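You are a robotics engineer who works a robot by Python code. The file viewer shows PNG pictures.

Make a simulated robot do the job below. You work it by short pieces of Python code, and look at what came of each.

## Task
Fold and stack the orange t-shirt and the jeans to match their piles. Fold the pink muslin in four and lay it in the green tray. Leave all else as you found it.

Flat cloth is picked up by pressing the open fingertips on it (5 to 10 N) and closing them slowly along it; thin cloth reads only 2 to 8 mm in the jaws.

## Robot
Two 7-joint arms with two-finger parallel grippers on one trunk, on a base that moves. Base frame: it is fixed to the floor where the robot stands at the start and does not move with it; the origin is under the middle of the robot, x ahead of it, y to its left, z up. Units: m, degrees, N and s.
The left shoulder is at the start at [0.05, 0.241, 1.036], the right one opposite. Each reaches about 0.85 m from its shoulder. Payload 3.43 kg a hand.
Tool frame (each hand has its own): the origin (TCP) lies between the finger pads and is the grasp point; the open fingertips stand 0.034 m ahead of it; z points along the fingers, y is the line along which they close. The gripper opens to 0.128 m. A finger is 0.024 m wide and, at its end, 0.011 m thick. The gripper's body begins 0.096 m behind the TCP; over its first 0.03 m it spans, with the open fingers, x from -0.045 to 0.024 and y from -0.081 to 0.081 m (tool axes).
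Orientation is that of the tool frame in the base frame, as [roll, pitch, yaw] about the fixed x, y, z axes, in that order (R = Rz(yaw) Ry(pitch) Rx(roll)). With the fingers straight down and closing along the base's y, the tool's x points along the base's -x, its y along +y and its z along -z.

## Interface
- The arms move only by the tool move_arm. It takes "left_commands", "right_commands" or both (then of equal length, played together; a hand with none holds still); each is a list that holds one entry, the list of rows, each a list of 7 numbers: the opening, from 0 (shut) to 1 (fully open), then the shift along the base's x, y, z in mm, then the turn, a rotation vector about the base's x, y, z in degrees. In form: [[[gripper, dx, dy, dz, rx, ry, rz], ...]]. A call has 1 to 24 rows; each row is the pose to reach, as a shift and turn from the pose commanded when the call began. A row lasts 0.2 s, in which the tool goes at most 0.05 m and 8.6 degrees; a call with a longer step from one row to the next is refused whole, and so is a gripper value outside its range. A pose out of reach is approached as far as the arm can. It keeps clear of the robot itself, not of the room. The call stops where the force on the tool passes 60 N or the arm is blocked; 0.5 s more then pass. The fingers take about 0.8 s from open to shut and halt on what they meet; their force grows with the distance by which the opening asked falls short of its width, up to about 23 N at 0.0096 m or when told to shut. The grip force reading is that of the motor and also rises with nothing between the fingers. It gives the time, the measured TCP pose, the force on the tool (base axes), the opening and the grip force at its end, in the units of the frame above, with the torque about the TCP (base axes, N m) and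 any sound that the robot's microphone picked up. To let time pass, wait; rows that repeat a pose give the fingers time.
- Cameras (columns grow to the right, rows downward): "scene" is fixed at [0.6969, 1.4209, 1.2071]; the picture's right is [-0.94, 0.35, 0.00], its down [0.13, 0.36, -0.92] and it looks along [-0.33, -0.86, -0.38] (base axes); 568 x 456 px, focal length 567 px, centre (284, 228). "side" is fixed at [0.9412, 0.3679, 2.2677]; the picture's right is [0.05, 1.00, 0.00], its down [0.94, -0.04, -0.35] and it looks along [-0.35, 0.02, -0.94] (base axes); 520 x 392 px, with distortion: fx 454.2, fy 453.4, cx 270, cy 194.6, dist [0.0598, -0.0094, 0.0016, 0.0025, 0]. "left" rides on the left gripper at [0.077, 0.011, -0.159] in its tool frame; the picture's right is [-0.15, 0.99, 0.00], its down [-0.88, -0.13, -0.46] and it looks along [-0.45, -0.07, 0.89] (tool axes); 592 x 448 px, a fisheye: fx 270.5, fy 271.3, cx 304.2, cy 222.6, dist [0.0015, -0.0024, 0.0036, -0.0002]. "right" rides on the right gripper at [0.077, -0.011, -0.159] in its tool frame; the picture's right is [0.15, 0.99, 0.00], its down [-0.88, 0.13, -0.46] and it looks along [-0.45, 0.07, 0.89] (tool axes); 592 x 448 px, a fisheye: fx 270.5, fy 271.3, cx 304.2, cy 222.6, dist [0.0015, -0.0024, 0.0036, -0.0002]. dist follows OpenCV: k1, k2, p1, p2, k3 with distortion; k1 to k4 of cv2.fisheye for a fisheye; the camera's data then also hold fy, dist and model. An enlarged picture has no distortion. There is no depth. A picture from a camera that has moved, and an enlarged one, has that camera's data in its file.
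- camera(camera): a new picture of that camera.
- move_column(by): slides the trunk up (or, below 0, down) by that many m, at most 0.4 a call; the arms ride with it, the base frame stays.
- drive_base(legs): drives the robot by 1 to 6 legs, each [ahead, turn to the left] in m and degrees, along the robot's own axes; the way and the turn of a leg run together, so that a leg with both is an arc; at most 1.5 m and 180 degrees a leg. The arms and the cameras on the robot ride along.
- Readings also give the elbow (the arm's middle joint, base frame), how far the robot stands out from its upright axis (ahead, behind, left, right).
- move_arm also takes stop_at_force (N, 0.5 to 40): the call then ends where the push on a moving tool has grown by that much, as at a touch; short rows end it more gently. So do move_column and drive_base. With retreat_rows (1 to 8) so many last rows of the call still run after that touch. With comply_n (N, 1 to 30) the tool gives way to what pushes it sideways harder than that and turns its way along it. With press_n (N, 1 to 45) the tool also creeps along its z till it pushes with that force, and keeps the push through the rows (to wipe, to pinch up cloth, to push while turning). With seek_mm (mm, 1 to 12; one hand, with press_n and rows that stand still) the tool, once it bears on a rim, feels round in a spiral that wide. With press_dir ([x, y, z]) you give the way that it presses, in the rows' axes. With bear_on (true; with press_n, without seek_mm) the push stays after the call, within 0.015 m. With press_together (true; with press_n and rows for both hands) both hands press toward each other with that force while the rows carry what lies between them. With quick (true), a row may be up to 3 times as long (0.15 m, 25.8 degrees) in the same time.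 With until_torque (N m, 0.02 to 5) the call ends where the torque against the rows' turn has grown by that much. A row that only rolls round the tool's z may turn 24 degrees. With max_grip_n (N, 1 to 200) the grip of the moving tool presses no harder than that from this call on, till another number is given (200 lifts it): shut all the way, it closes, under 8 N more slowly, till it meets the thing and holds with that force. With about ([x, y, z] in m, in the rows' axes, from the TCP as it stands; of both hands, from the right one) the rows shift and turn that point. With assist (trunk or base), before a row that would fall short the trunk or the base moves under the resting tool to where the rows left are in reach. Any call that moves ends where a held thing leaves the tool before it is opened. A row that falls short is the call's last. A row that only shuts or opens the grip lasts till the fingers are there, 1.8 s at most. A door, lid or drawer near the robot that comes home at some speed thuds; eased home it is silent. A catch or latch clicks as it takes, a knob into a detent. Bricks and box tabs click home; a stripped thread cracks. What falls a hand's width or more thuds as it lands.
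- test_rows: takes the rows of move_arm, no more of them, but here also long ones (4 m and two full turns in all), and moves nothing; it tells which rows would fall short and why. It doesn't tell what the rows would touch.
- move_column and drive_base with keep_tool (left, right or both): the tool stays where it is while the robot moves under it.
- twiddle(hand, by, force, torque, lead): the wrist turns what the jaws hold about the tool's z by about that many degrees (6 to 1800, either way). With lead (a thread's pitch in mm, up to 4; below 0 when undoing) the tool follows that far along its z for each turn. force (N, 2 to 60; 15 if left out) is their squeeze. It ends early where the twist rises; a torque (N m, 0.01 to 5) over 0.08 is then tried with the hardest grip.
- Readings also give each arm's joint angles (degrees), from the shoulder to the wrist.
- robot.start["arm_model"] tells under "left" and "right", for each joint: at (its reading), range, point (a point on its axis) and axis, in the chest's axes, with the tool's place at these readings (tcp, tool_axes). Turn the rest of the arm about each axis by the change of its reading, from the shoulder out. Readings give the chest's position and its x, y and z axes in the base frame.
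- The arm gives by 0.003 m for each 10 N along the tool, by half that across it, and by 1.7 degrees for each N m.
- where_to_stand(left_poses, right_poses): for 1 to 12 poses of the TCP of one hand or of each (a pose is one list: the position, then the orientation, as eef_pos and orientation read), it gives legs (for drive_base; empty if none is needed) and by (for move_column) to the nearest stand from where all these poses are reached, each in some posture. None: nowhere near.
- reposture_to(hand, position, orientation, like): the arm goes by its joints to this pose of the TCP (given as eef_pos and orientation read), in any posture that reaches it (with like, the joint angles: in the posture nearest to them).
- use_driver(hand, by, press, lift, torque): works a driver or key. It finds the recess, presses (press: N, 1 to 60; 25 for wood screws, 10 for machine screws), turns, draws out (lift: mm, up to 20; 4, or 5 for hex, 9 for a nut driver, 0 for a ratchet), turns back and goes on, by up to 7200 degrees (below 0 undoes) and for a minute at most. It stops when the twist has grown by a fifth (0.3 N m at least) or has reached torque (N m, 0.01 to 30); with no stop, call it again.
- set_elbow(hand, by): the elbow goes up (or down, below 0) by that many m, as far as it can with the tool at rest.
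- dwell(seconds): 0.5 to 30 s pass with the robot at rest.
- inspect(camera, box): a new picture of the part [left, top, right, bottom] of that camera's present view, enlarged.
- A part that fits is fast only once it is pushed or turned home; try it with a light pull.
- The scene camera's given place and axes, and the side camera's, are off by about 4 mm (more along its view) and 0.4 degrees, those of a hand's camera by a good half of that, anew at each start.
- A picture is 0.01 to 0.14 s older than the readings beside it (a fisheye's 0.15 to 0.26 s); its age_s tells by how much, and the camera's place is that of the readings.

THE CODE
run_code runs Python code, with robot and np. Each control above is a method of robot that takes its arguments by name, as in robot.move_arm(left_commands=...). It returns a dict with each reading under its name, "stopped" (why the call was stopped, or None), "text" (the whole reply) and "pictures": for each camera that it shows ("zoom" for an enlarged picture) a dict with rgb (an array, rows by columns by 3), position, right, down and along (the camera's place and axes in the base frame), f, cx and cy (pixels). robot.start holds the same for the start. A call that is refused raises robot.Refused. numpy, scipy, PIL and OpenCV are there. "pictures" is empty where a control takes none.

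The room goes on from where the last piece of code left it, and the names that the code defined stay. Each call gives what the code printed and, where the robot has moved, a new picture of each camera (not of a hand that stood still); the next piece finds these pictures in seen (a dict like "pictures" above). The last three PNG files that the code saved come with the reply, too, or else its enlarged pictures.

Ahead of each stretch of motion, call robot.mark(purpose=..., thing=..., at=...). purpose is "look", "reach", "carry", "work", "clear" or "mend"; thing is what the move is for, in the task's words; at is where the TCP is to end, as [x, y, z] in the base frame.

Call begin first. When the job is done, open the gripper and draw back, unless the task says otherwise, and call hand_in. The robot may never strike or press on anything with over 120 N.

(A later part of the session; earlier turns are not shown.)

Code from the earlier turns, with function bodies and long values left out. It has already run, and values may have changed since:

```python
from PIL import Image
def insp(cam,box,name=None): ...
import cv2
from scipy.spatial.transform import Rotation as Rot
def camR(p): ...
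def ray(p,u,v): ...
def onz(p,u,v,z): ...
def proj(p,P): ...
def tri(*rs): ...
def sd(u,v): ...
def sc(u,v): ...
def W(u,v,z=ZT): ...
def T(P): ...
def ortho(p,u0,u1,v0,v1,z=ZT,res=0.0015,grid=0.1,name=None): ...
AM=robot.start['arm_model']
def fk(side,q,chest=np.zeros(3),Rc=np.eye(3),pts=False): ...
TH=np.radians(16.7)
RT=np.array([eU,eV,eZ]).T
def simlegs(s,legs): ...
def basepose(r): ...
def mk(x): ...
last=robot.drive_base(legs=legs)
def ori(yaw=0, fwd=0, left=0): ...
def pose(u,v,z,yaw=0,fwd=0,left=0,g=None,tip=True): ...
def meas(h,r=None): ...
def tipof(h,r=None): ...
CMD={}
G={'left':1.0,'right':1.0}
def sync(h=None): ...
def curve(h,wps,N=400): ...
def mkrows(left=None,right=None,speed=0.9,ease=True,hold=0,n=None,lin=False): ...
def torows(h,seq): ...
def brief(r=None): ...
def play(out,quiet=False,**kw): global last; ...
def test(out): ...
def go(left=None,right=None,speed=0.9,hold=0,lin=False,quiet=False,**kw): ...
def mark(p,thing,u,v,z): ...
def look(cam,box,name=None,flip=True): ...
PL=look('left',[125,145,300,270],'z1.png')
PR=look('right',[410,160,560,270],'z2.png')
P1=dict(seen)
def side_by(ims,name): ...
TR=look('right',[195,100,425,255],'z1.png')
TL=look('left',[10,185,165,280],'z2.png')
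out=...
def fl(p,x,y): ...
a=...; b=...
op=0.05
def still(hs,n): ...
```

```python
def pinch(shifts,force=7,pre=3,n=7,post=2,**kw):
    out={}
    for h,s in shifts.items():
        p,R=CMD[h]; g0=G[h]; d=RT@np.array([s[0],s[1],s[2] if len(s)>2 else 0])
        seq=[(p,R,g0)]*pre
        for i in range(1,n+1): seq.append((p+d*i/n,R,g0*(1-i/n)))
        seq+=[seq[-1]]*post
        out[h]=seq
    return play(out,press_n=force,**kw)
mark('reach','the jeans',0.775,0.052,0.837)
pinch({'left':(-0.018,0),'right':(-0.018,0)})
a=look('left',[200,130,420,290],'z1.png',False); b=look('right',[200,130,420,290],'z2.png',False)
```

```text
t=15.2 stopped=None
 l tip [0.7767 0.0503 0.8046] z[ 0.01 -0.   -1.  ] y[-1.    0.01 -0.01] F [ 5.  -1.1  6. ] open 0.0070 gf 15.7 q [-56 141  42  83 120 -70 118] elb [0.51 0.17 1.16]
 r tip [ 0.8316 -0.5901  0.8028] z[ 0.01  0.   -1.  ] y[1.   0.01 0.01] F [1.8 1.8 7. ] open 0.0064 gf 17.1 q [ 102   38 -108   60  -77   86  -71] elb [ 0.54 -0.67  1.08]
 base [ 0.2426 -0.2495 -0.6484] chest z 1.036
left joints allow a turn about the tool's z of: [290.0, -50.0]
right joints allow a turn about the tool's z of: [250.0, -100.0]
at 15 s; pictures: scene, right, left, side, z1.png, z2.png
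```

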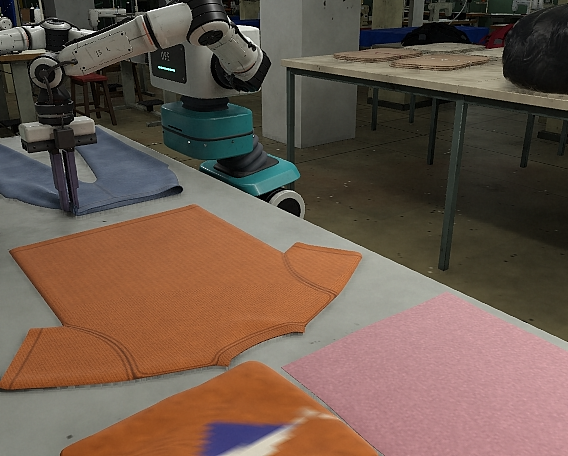

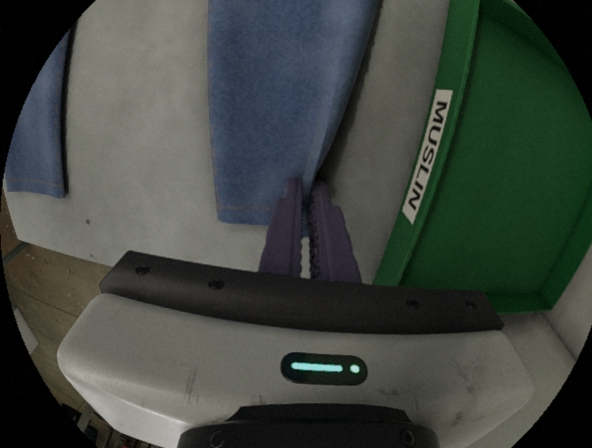

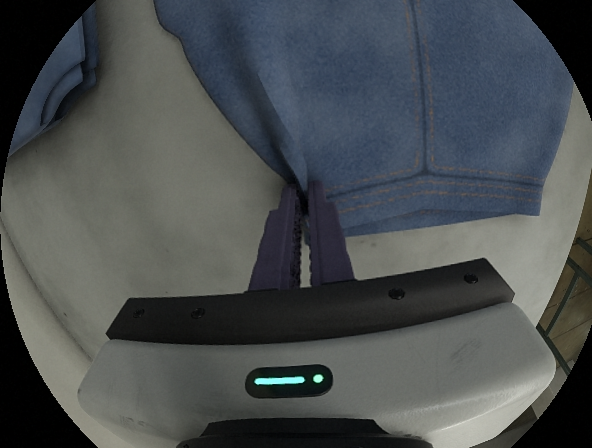

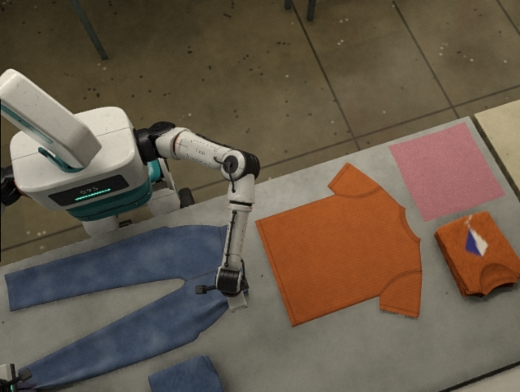

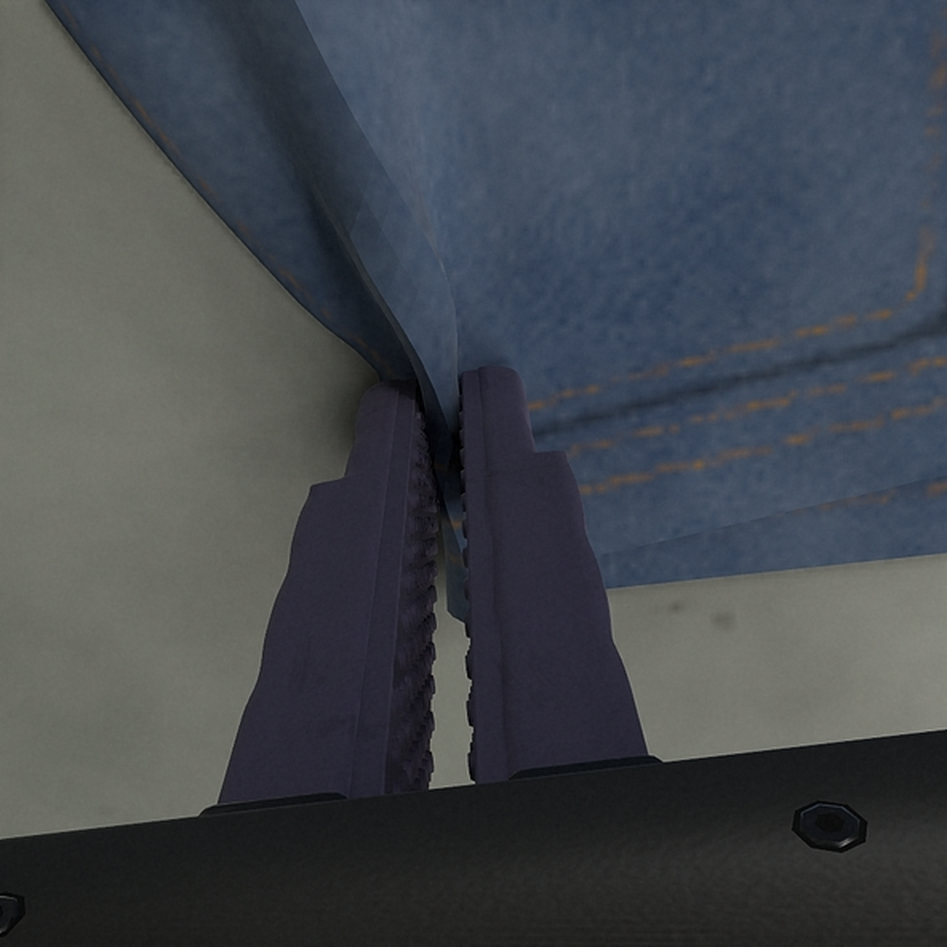

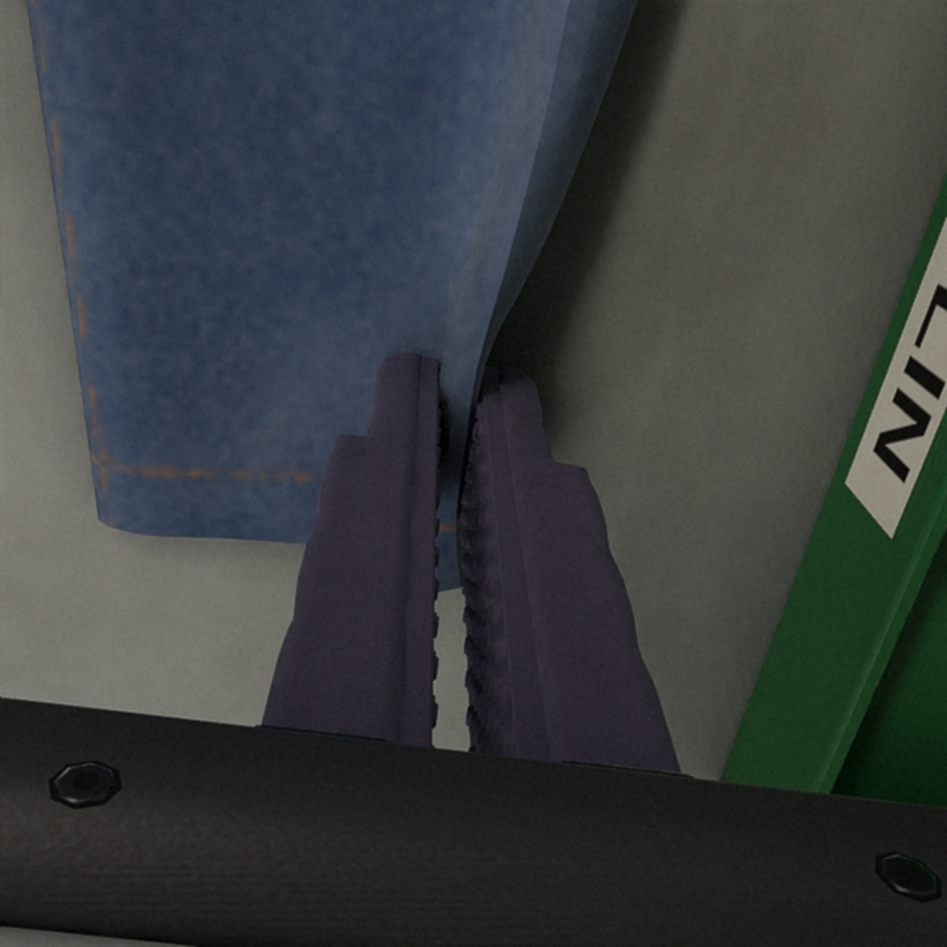

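```python
ZT=0.802
def arc(p0,p1,hgt,angs,**o):
    # p0,p1: (u,v,z) tip start and end; half ellipse
    p0=np.array(p0,float);p1=np.array(p1,float); w=[]
    for a in angs:
        s=(1-np.cos(np.radians(a)))/2; q=p0+(p1-p0)*s; q[2]+=hgt*np.sin(np.radians(a))
        oo={k:(v(a) if callable(v) else v) for k,v in o.items()}
        w.append(pose(*q,**oo))
    return w
A0L=(0.776,0.051,0.806); A1L=(0.572,0.051,0.825); A0R=(0.831,-0.590,0.806); A1R=(0.512,-0.590,0.825)
mark('work','the jeans',0.572,0.051,0.86)
an=[20,45,70,95,120,140]
out=mkrows(arc(A0L,A1L,0.088,an,yaw=90),arc(A0R,A1R,0.135,an,yaw=-90),speed=0.6); test(out); play(out)
```

```text
every row is in reach
t=18.3 stopped=None
 l tip [0.5941 0.0523 0.874 ] z[-0.01 -0.   -1.  ] y[-1.   -0.    0.01] F [ 0.1 -0.8 -0.9] open 0.0064 gf 14.8 q [-24 118  35 123 117 -83 137] elb [0.38 0.26 1.17]
 r tip [ 0.548  -0.591   0.9051] z[-0.01  0.   -1.  ] y[ 1.   -0.01 -0.01] F [-1.2  1.7 -0.9] open 0.0060 gf 15.9 q [127  80 -99 126 -68 108 -41] elb [ 0.35 -0.79  1.08]
 base [ 0.2436 -0.2494 -0.6428] chest z 1.036
left joints allow a turn about the tool's z of: [310.0, -50.0]
right joints allow a turn about the tool's z of: [210.0, -130.0]
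at 18 s; pictures: scene, right, left, side
```

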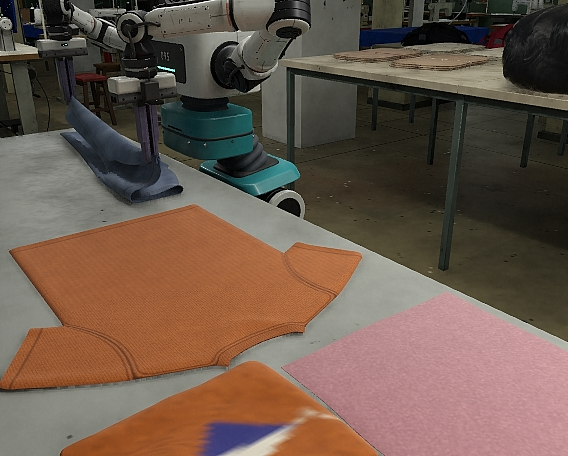

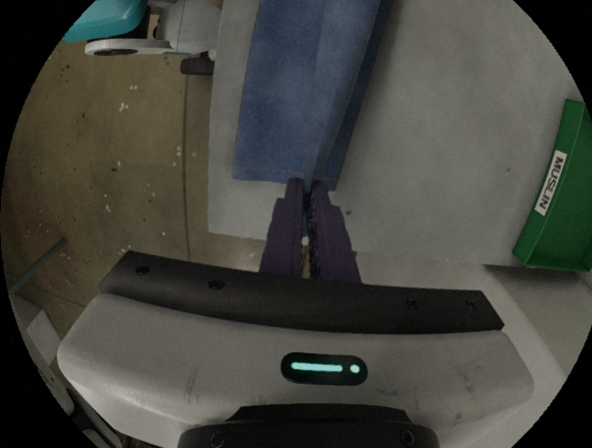

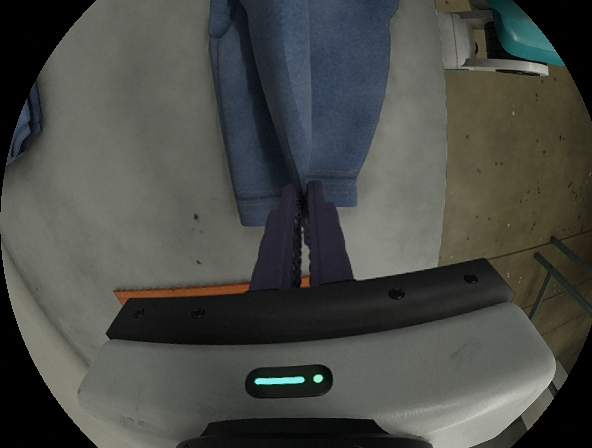

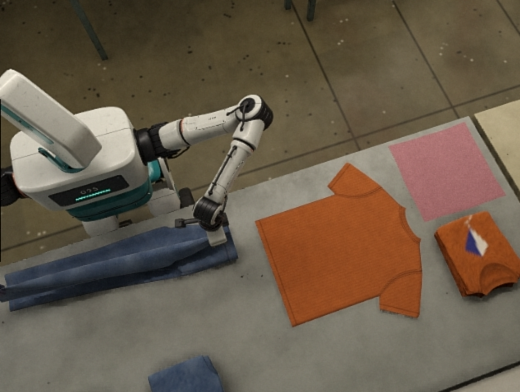

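```python
a=look('scene',[50,70,210,215],'z1.png'); b=look('side',[0,205,250,325])
ortho(b,0.4,0.8,-0.7,0.15,z=0.812,res=0.0007,grid=0.05,name='o1.png')
c=look('right',[200,0,420,230],'z2.png',False)
```

```text
at 19 s; pictures: z1.png, o1.png, z2.png
```

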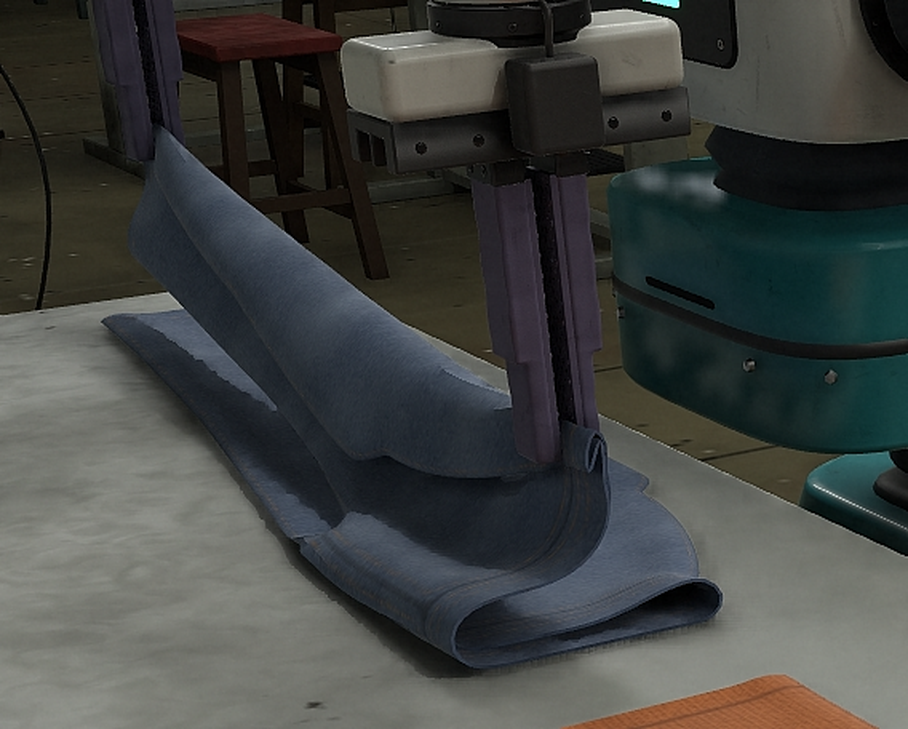

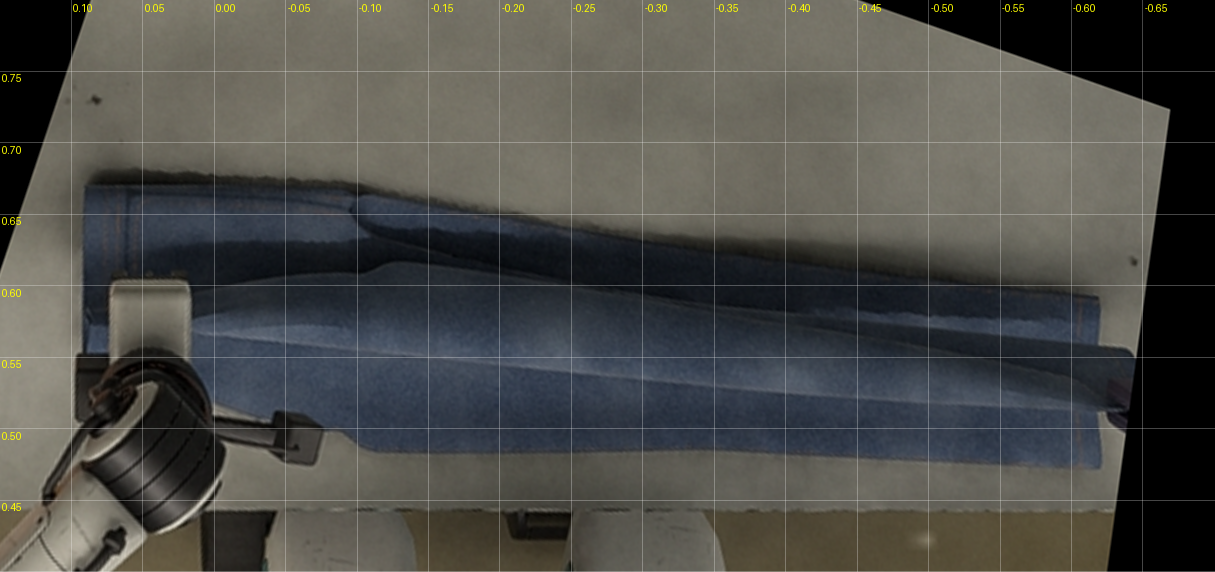

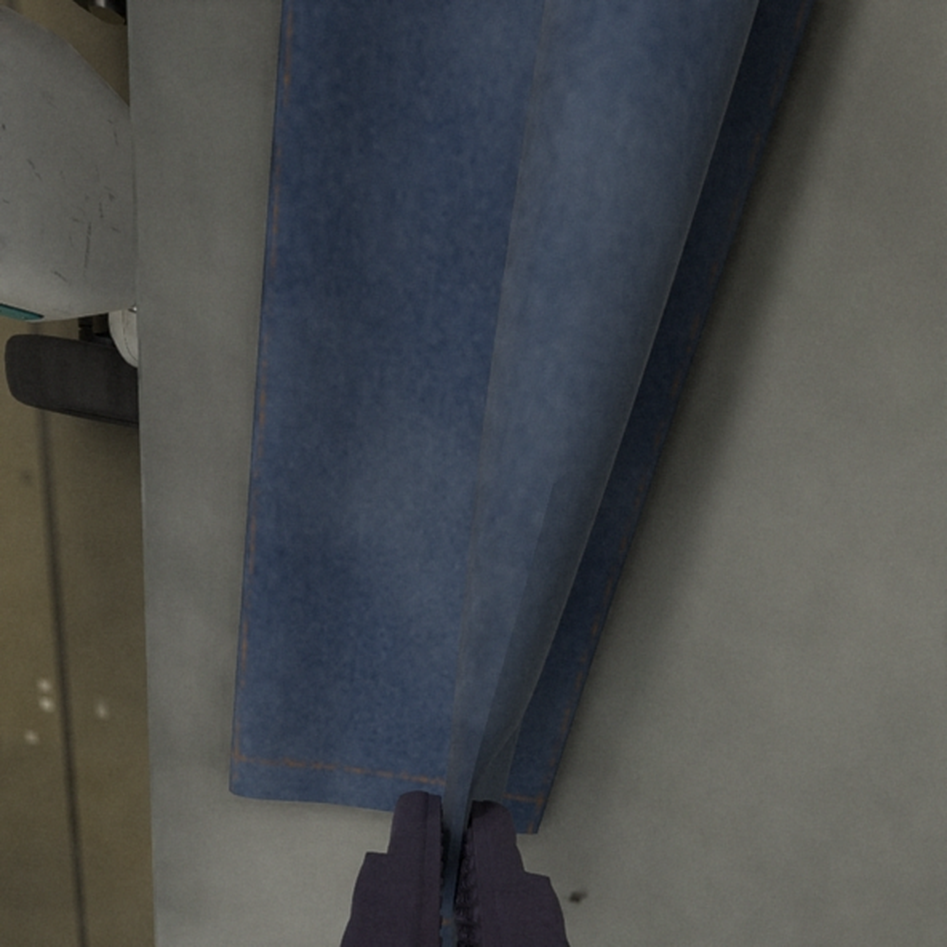

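```python
mark('work','the jeans',0.56,0.049,0.865)
go([pose(0.582,0.050,0.858,yaw=90),pose(0.570,0.049,0.843,yaw=90),pose(0.560,0.049,0.83,yaw=90)],
   [pose(0.553,-0.589,0.874,yaw=-90),pose(0.534,-0.588,0.848,yaw=-90),pose(0.511,-0.588,0.83,yaw=-90)],speed=0.4,quiet=True)
a=look('scene',[50,90,210,215],'z1.png')
mark('clear','the jeans',0.55,0.049,0.93)
def release(hs,g=0.35,n=3):
    return {h:[(CMD[h][0],CMD[h][1],G[h]+(g-G[h])*min(1,(i+1)/max(1,n-1))) for i in range(n)] for h in hs}
def cat(*outs):
    return {h:sum([o[h] for o in outs],[]) for h in outs[0]}
def letgo(left=None,right=None,g=0.35,n=3,speed=0.7):
    hs=[h for h,w in (('left',left),('right',right)) if w]
    o1=release(hs,g,n); old=dict(G)
    for h in hs: G[h]=g
    o2=mkrows(left,right,speed=speed); G.update(old)
    return play(cat(o1,o2))
letgo([pose(0.548,0.049,0.86,yaw=90),pose(0.548,0.049,0.92,yaw=90)],[pose(0.50,-0.590,0.86,yaw=-90),pose(0.515,-0.595,0.92,yaw=-90)],g=0.3)
a=look('scene',[50,90,210,215],'z2.png'); b=look('side',[0,205,250,325])
ortho(b,0.4,0.8,-0.7,0.15,z=0.82,res=0.0007,grid=0.05,name='o1.png')
```

```text
t=27.3 stopped=None
 l tip [0.5458 0.0504 0.915 ] z[-0.01  0.   -1.  ] y[-1.   -0.    0.01] F [ 1.1  1.9 -3.5] open 0.0384 gf 0.1 q [-12 114  36 129 122 -92 140] elb [0.34 0.27 1.16]
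 r tip [ 0.5135 -0.5964  0.9161] z[-0.01  0.   -1.  ] y[ 1.   -0.   -0.01] F [-0.8 -1.7 -1. ] open 0.0378 gf 0.1 q [125  84 -92 131 -64 112 -39] elb [ 0.33 -0.8   1.06]
 base [ 0.2435 -0.2495 -0.6484] chest z 1.037
left joints allow a turn about the tool's z of: [320.0, -50.0]
right joints allow a turn about the tool's z of: [210.0, -130.0]
at 27 s; pictures: scene, right, left, side, z1.png, z2.png, o1.png
```

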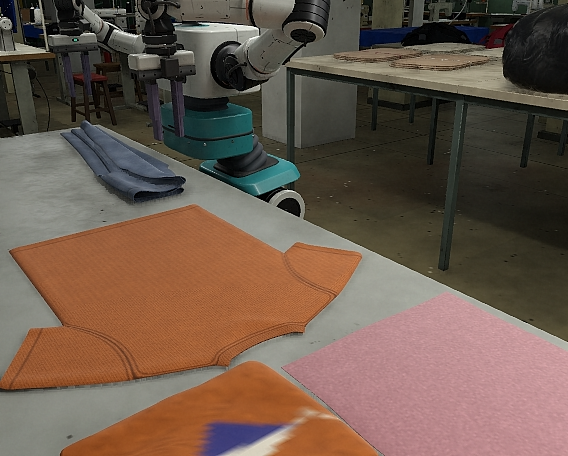

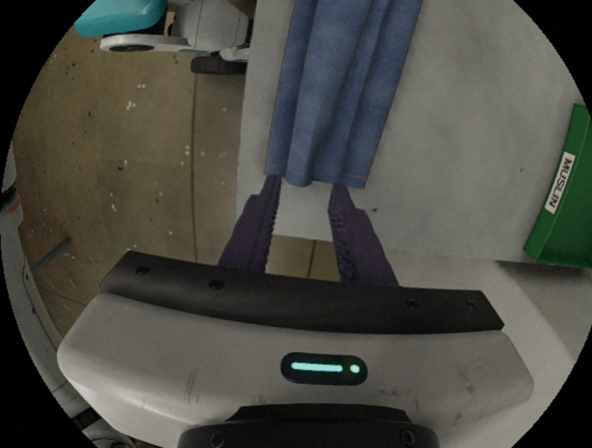

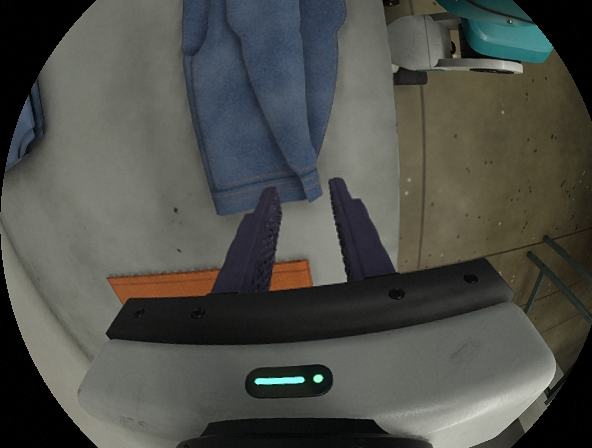

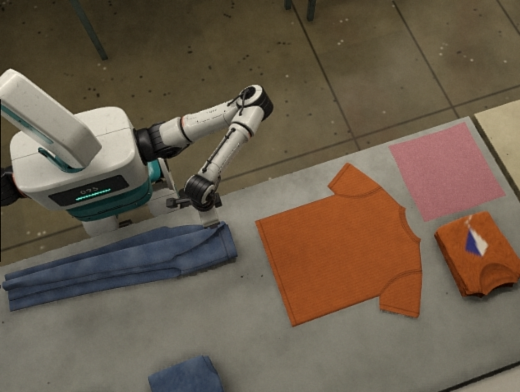

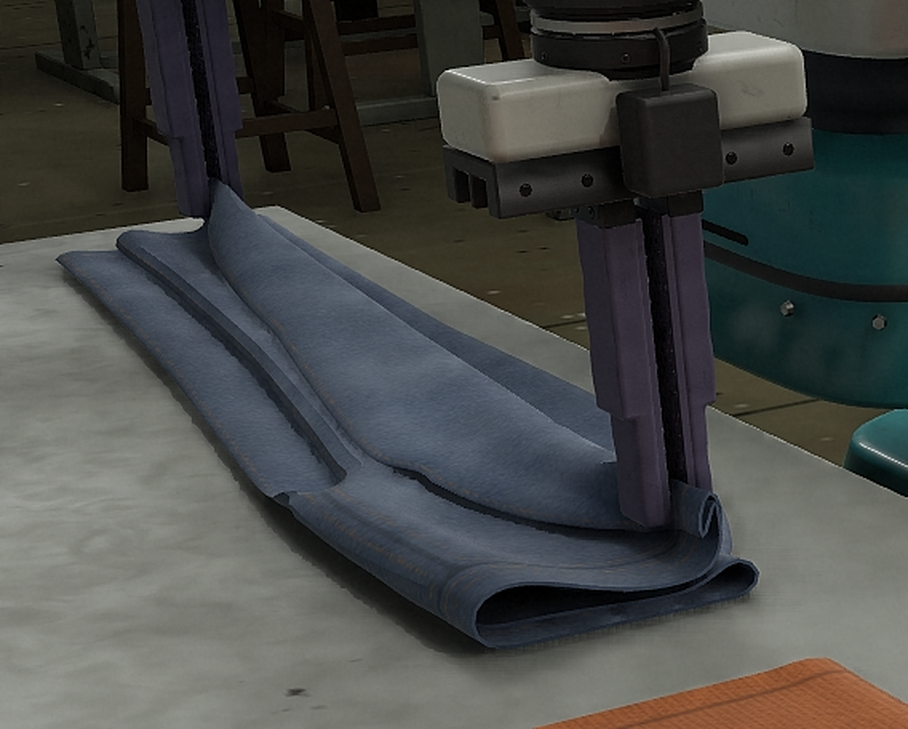

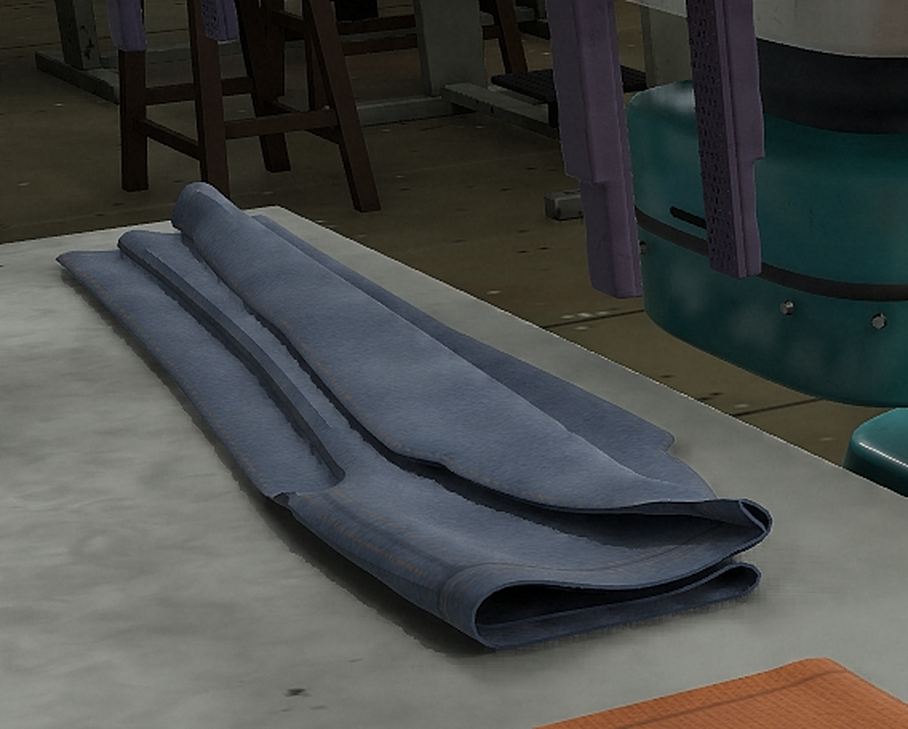

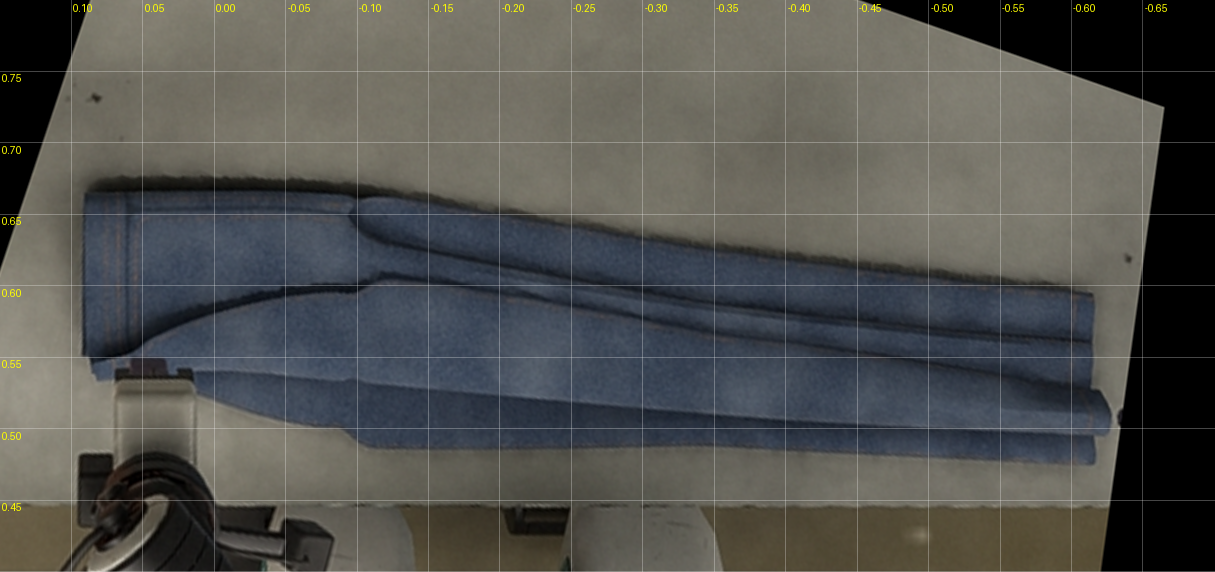

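```python
Zs=look('scene',[90,140,190,205],'z1.png'); Zt=look('side',[130,215,240,290],'z2.png'); Zl=look('left',[170,0,370,220],'z3.png',False)
```

```text
at 27 s; pictures: z1.png, z2.png, z3.png
```

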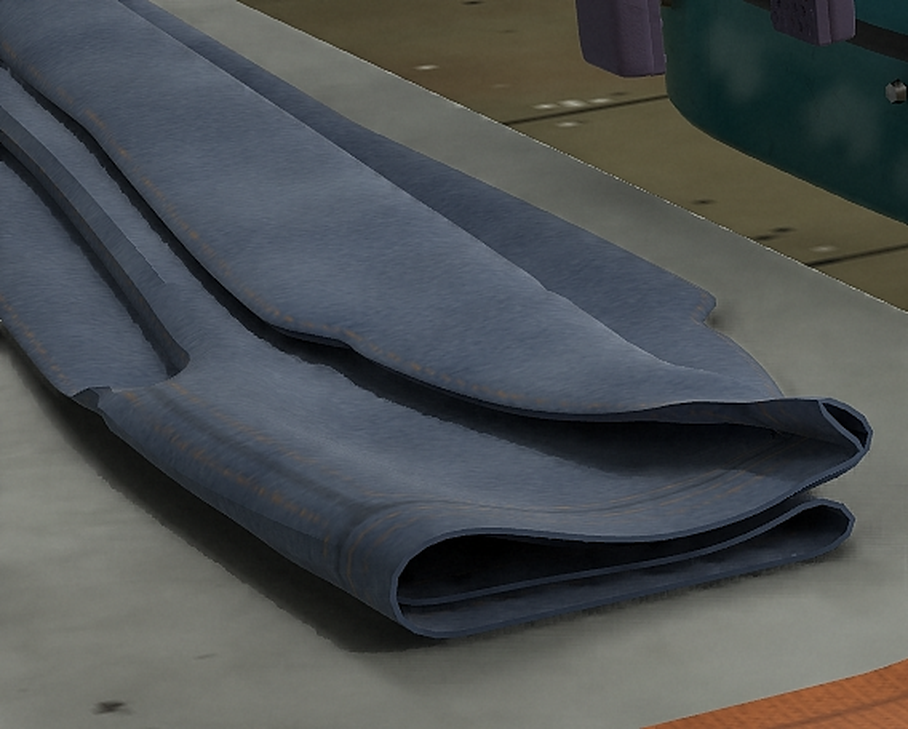

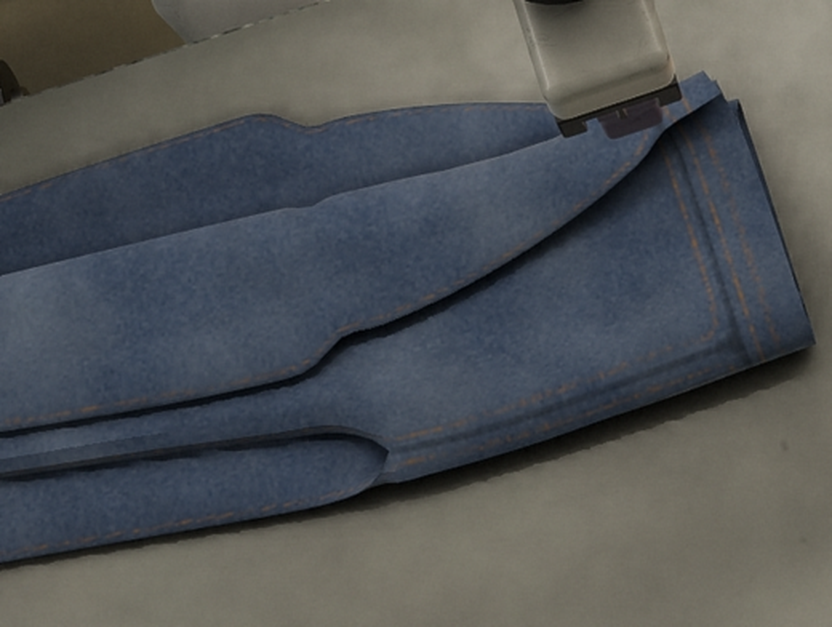

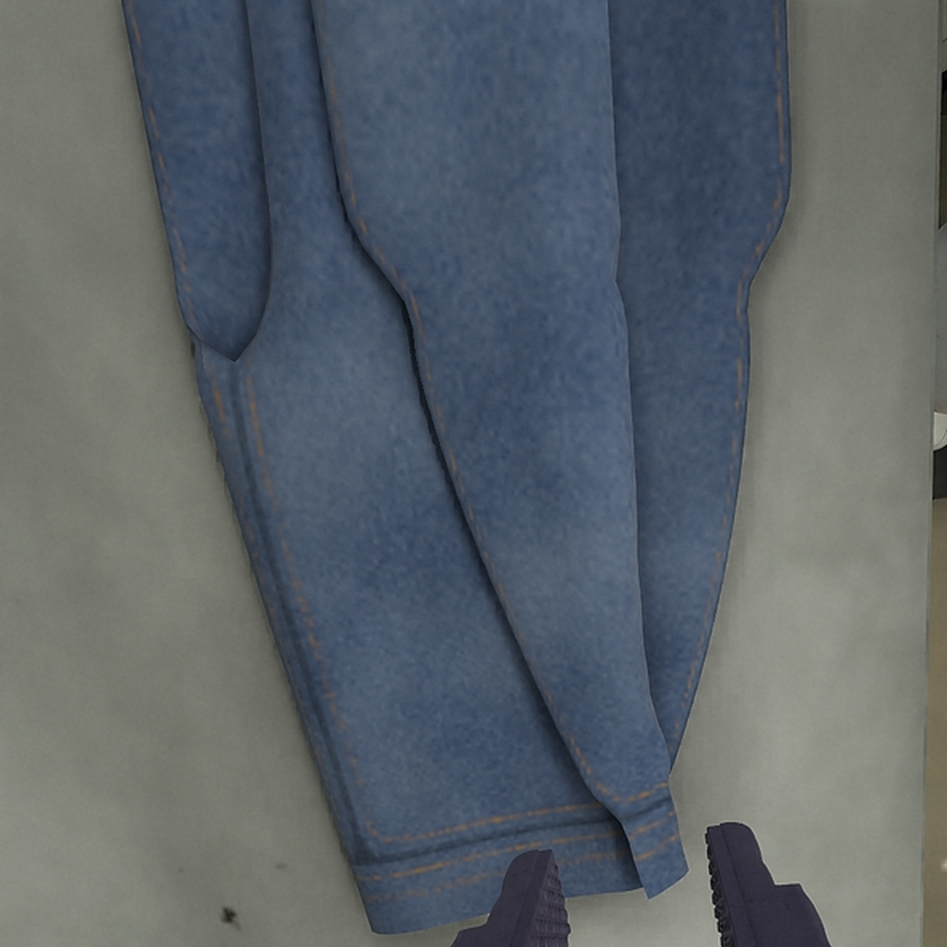

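```python
def rz(p,x,y): return ray(p,x/1.6-.2,y/1.6-.2)
def t3(*a):
    X,e=tri(*[rz(p,x,y) for p,x,y in a]); print(T(X),e); return T(X)
t3((Zs,350,346),(Zl,405,300))
t3((Zs,282,328),(Zl,355,232))
t3((Zs,187,364),(Zl,235,360))
t3((Zs,716,300),(Zl,788,205))
t3((Zs,548,290),(Zl,617,283))
t3((Zs,820,402),(Zl,647,897))
t3((Zs,108,707),(Zl,229,914))
t3((Zt,340,334),(Zl,405,300))
t3((Zt,388,450),(Zl,235,360))
t3((Zt,255,114),(Zl,788,205))
Zr=look('right',[230,0,430,200],'z3.png',False); Zs2=look('scene',[55,115,135,175],'z1.png')
ortho(Zr,0.42,0.68,-0.68,-0.3,z=0.82,res=0.0005,grid=0.02,name='o1.png')
```

```text
[ 0.5854 -0.0978  0.8188] [0.0043, 0.0043]
[ 0.5956 -0.114   0.8216] [0.003, 0.003]
[ 0.6341 -0.0886  0.8264] [0.0062, 0.0062]
[ 0.4743 -0.1069  0.8084] [0.0023, 0.0023]
[ 0.5274 -0.0934  0.8239] [0.0009, 0.0009]
[0.5425 0.0877 0.8399] [0.0026, 0.0026]
[0.7194 0.0844 0.8031] [0.0022, 0.0022]
[ 0.5912 -0.101   0.8099] [0.0012, 0.0012]
[ 0.6465 -0.0947  0.8095] [0.0009, 0.0009]
[ 0.4716 -0.1146  0.7786] [0.0015, 0.0015]
at 27 s; pictures: z3.png, z1.png, o1.png
```

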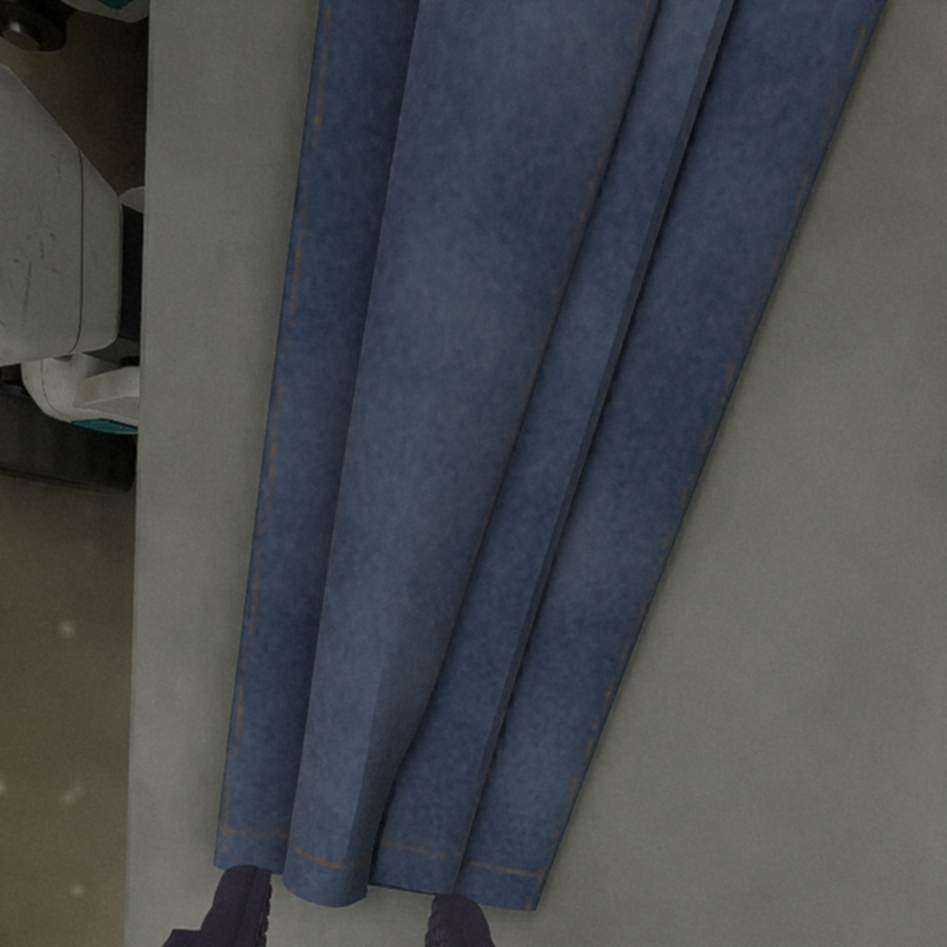

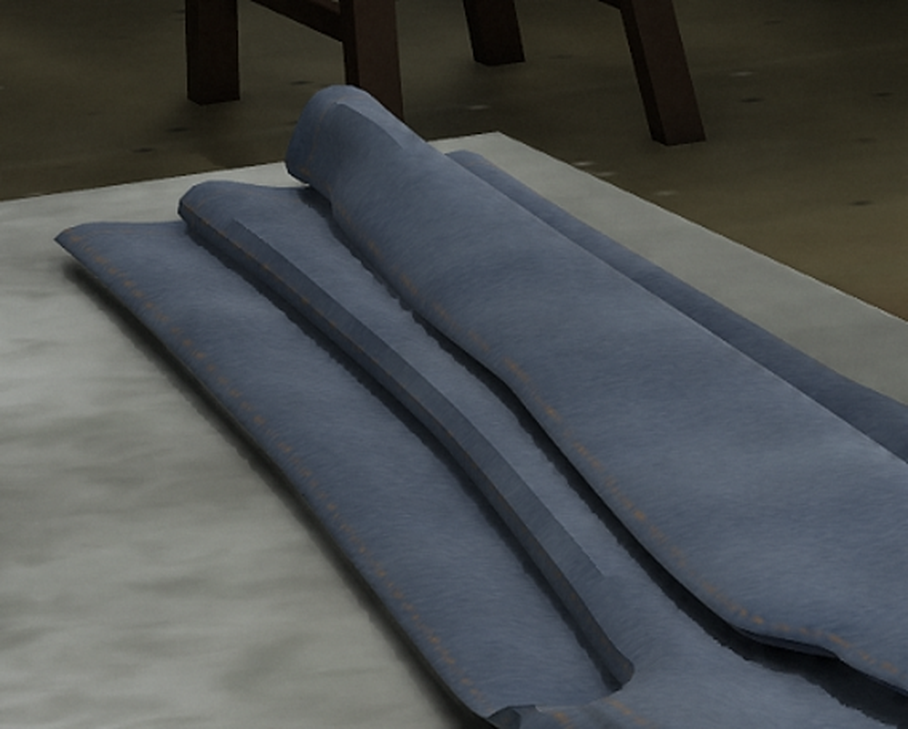

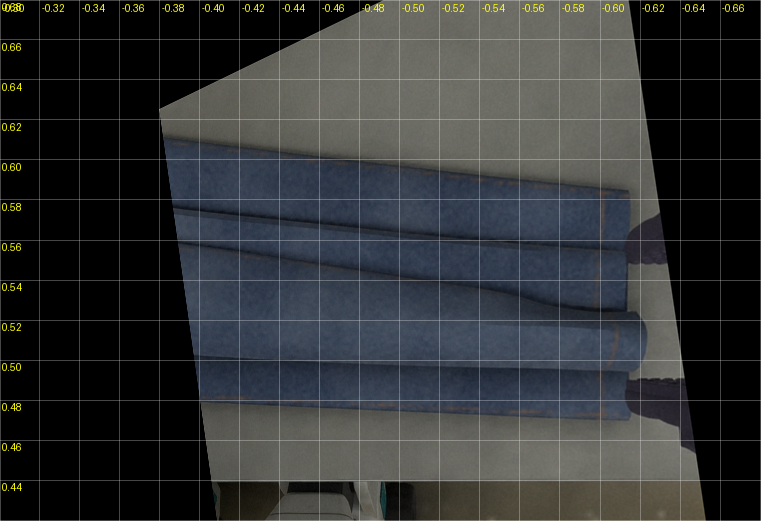

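```python
def fkJ(side,q):
    m=AM[side]; R=np.eye(3); t=np.zeros(3); P=[];A=[]
    for i in range(7):
        a=AXS[side][i]; p=PTS[side][i]
        P.append(R@p+t); A.append(R@a)
        th=np.radians(q[i]-m['at'][i]); K=KS[side][i]
        Ri=np.eye(3)+np.sin(th)*K+(1-np.cos(th))*K@K
        t=t+R@(p-Ri@p); R=R@Ri
    pos=R@np.array(m['tcp'])+t; Rt=R@np.array(m['tool_axes']).T
    P=np.array(P);A=np.array(A)
    return pos,Rt,np.vstack([np.cross(A,pos-P).T,A.T*0.25]),P
AXS={s:[np.array(a)/np.linalg.norm(a) for a in AM[s]['axis']] for s in AM}; PTS={s:[np.array(p) for p in AM[s]['point']] for s in AM}
KS={s:[np.array([[0,-a[2],a[1]],[a[2],0,-a[0]],[-a[1],a[0],0]]) for a in AXS[s]] for s in AM}
LIM=np.array(AM['left']['range'])
def ik(side,ps,stand,q0,it=60):
    u,v,h,cz=stand; Rc=Rot.from_euler('z',np.degrees(TH)+h,degrees=True).as_matrix(); c=W(u,v,cz)
    p=Rc.T@(ps[0]-c); R=Rc.T@ps[1].as_matrix(); q=np.array(q0,float)
    for k in range(it):
        x,Rx,J,P=fkJ(side,q); e=np.r_[p-x,0.25*cv2.Rodrigues(R@Rx.T)[0].ravel()]
        lo=q-LIM[:,0]; hi=LIM[:,1]-q
        gq=np.exp(-lo/12)-np.exp(-hi/12)
        w=np.where((lo<0.5)|(hi<0.5),0.05,1.0); Jw=J*w
        Jp=w[:,None]*Jw.T@np.linalg.inv(Jw@Jw.T+1e-4*np.eye(6))
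        dq=np.degrees(Jp@e)+((np.eye(7)-np.linalg.pinv(J)@J)@gq*8 if k<it-10 else 0)
        dq*=min(1,8/max(np.abs(dq).max(),1e-9)); q=np.clip(q+dq,LIM[:,0],LIM[:,1])
    x,Rx,J,P=fkJ(side,q); e=np.r_[p-x,0.25*cv2.Rodrigues(R@Rx.T)[0].ravel()]
    return q,np.linalg.norm(e),np.min(np.minimum(q-LIM[:,0],LIM[:,1]-q)),T(c+Rc@P[3])
def chk(side,poses,stand,q0=None,v=True):
    q=q0 if q0 is not None else last[side+'_joint angles']; res=[]
    for ps in poses:
        q,e,m,el=ik(side,ps,stand,q); res.append((round(e*1000),round(m)))
        if v: print('  ',side[0],np.round(q).astype(int),'err %.0f margin %.0f'%(e*1000,m),np.round(el,2))
    return res
for st in [(0.245,-0.25,0,1.036),(0.245,-0.25,0,1.14),(0.245,-0.25,0,1.22),(0.15,-0.25,0,1.036),(0.15,-0.25,0,1.14),(0.15,-0.25,0,1.22)]:
    print(st,chk('left',[pose(0.6,-0.05,0.82,yaw=90,fwd=-40),pose(0.57,-0.05,0.82,yaw=90,fwd=-40),pose(0.57,-0.05,0.93,yaw=90,fwd=0),pose(0.5,-0.05,0.83,yaw=90,fwd=0),pose(0.5,-0.05,0.83,yaw=90,fwd=20)],st,v=False),
       chk('right',[pose(0.51,-0.6,0.82,yaw=-90),pose(0.56,-0.6,0.9,yaw=-90),pose(0.49,-0.6,0.83,yaw=-90,fwd=20)],st,v=False))
```

```text
(0.245, -0.25, 0, 1.036) [(18, 0), (0, 0), (0, 13), (9, 0), (113, 0)] [(0, 4), (0, 7), (66, 0)]
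(0.245, -0.25, 0, 1.14) [(64, 0), (47, 0), (0, 12), (15, 0), (112, 0)] [(0, 4), (0, 13), (79, 0)]
(0.245, -0.25, 0, 1.22) [(117, 0), (102, 0), (0, 7), (37, 0), (106, 0)] [(0, 10), (0, 13), (33, 0)]
(0.15, -0.25, 0, 1.036) [(89, 0), (65, 0), (0, 8), (0, 12), (10, 0)] [(0, 20), (0, 15), (0, 1)]
(0.15, -0.25, 0, 1.14) [(127, 0), (106, 0), (0, 7), (0, 7), (36, 0)] [(0, 22), (0, 25), (0, 1)]
(0.15, -0.25, 0, 1.22) [(173, 0), (154, 0), (0, 4), (0, 0), (70, 0)] [(0, 27), (0, 33), (0, 8)]
at 27 s; pictures: none, as the robot has not moved
```

```python
QL=[120,70,-100,110,115,-100,135]
for st in [(0.245,-0.25,0,1.036),(0.245,-0.25,0,1.14),(0.245,-0.25,0,1.22),(0.15,-0.25,0,1.036),(0.15,-0.25,0,1.14),(0.15,-0.25,0,1.22)]:
    print(st,chk('left',[pose(0.6,-0.05,0.82,yaw=90,fwd=-40),pose(0.57,-0.05,0.82,yaw=90,fwd=-30),pose(0.57,-0.05,0.93,yaw=90,fwd=0),pose(0.5,-0.05,0.83,yaw=90,fwd=0),pose(0.5,-0.05,0.83,yaw=90,fwd=20)],st,q0=QL,v=False),
       chk('right',[pose(0.51,-0.6,0.82,yaw=-90),pose(0.56,-0.6,0.9,yaw=-90),pose(0.49,-0.6,0.83,yaw=-90,fwd=20)],st,v=False))
chk('left',[pose(0.6,-0.05,0.82,yaw=90,fwd=-40),pose(0.57,-0.05,0.82,yaw=90,fwd=-30),pose(0.57,-0.05,0.93,yaw=90,fwd=0),pose(0.5,-0.05,0.83,yaw=90,fwd=0),pose(0.5,-0.05,0.83,yaw=90,fwd=20)],(0.15,-0.25,0,1.14),q0=QL)
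```

```text
(0.245, -0.25, 0, 1.036) [(0, 13), (0, 22), (0, 16), (9, 0), (108, 0)] [(0, 4), (0, 7), (66, 0)]
(0.245, -0.25, 0, 1.14) [(0, 19), (0, 29), (0, 9), (13, 0), (95, 0)] [(0, 4), (0, 13), (79, 0)]
(0.245, -0.25, 0, 1.22) [(0, 23), (0, 31), (0, 5), (0, 3), (56, 0)] [(0, 10), (0, 13), (33, 0)]
(0.15, -0.25, 0, 1.036) [(0, 2), (0, 15), (0, 25), (0, 13), (11, 0)] [(0, 20), (0, 15), (0, 1)]
(0.15, -0.25, 0, 1.14) [(0, 8), (0, 22), (0, 21), (0, 8), (8, 0)] [(0, 22), (0, 25), (0, 1)]
(0.15, -0.25, 0, 1.22) [(0, 9), (0, 26), (0, 18), (0, 9), (0, 5)] [(0, 27), (0, 33), (0, 8)]
   l [  88   14 -118   41  127 -107  113] err 0 margin 8 [0.5  0.05 1.12]
   l [  95   29 -115   73  120  -93  129] err 0 margin 22 [0.48 0.12 1.15]
   l [ 117   46 -112  111  107  -82  151] err 0 margin 21 [0.41 0.2  1.24]
   l [ 100   52 -110  128   88  -77  164] err 0 margin 8 [0.4  0.23 1.17]
   l [  42   53  -55  144   49 -103  164] err 8 margin 0 [0.34 0.23 1.  ]
at 27 s; pictures: none, as the robot has not moved
```

```python
mark('mend','the jeans',0.635,-0.05,0.88)
last=robot.drive_base(legs=[[-0.09,0]],keep_tool='both'); sync(); brief()
ps=pose(0.615,-0.05,0.875,yaw=90,fwd=-30)
def stand(): return tuple(basepose(last))+(last['chest position'][2],)
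q,e,m,el=ik('left',ps,stand(),QL); print(q,e,m)
last=robot.reposture_to(hand='left',position=ps[0].tolist(),orientation=ps[1].as_euler('xyz',degrees=True).tolist(),like=q.tolist()); sync(); brief()
out=mkrows([pose(0.604,-0.05,0.829,yaw=90,fwd=-35,g=0.03/.128)],[pose(0.51,-0.598,0.827,yaw=-90,g=0.05/.128)]); test(out);
```

```text
t=29.8 stopped=None
 l tip [0.5458 0.0517 0.9143] z[-0.01  0.   -1.  ] y[-1.   -0.01  0.01] F [-0.6  1.4 -1.7] open 0.0384 gf 0.0 q [-26 127  38 111 123 -84 130] elb [0.31 0.23 1.21]
 r tip [ 0.5143 -0.596   0.9156] z[-0.01  0.   -1.  ] y[ 1.   -0.   -0.01] F [-0.6 -0.6  0.8] open 0.0378 gf 0.0 q [118  72 -93 114 -72 108 -46] elb [ 0.3  -0.78  1.09]
 base [ 0.1536 -0.2484 -0.5649] chest z 1.037
[ 112.2457   21.4313 -121.38     59.1625  135.0732 -108.2202  122.0181] 1.2412670766236366e-16 6.779843428184719
t=34.7 stopped=None
 l tip [ 0.6148 -0.0505  0.875 ] z[-0.5   0.   -0.87] y[-0.87  0.    0.5 ] F [-1.5  1.6 -2.8] open 0.0384 gf 0.0 q [ 110   22 -117   59  132 -110  123] elb [0.49 0.09 1.13]
 r tip [ 0.5137 -0.5962  0.9155] z[-0.01  0.   -1.  ] y[ 1.   -0.   -0.01] F [-0.5 -0.7 -1.1] open 0.0378 gf 0.0 q [118  72 -93 114 -72 108 -46] elb [ 0.3  -0.78  1.09]
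 base [ 0.1533 -0.2485 -0.5649] chest z 1.036
every row is in reach
at 35 s; pictures: scene, left, side
```

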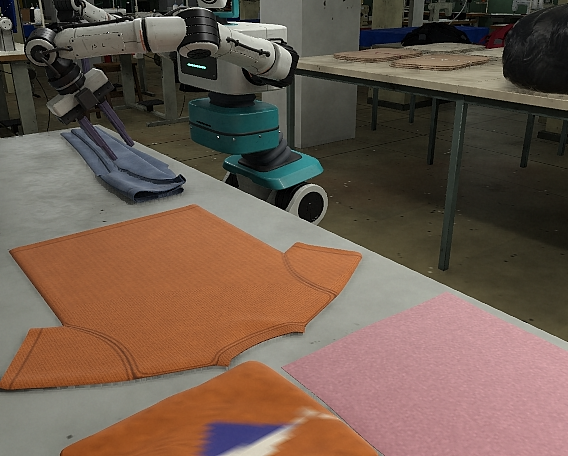

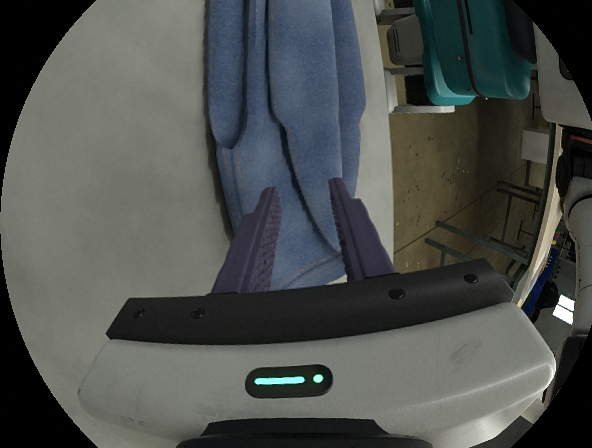

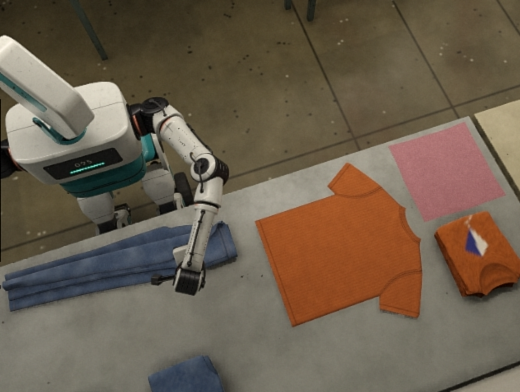

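```python
mark('mend','the jeans',0.585,-0.052,0.85)
go([pose(0.586,-0.052,0.828,yaw=90,fwd=-33,g=0.03/.128),pose(0.574,-0.052,0.8235,yaw=90,fwd=-35),pose(0.560,-0.052,0.8245,yaw=90,fwd=-35)],
   [pose(0.51,-0.598,0.86,yaw=-90,g=0.05/.128),pose(0.51,-0.598,0.84,yaw=-90),pose(0.51,-0.598,0.825,yaw=-90)],speed=0.4)
a=look('left',[220,90,400,270],'z1.png',False); b=look('right',[220,90,400,270],'z2.png',False); c=look('scene',[60,110,180,205],'z3.png')
```

```text
t=36.1 stopped=None
 l tip [ 0.5602 -0.0517  0.8243] z[-0.57 -0.   -0.82] y[-0.82 -0.    0.57] F [ 0.6  1.9 -2. ] open 0.0298 gf 0.6 q [ 107   29 -117   74  132 -104  130] elb [0.48 0.12 1.11]
 r tip [ 0.5104 -0.5975  0.825 ] z[ 0.  0. -1.] y[ 1. -0.  0.] F [-0.5 -1.8 -0.2] open 0.0498 gf 0.1 q [107  78 -97 122 -82  96 -46] elb [ 0.28 -0.79  1.06]
 base [ 0.1535 -0.2485 -0.5649] chest z 1.036
left joints allow a turn about the tool's z of: [310.0, -50.0]
right joints allow a turn about the tool's z of: [210.0, -120.0]
at 36 s; pictures: scene, right, left, side, z1.png, z2.png, z3.png
```

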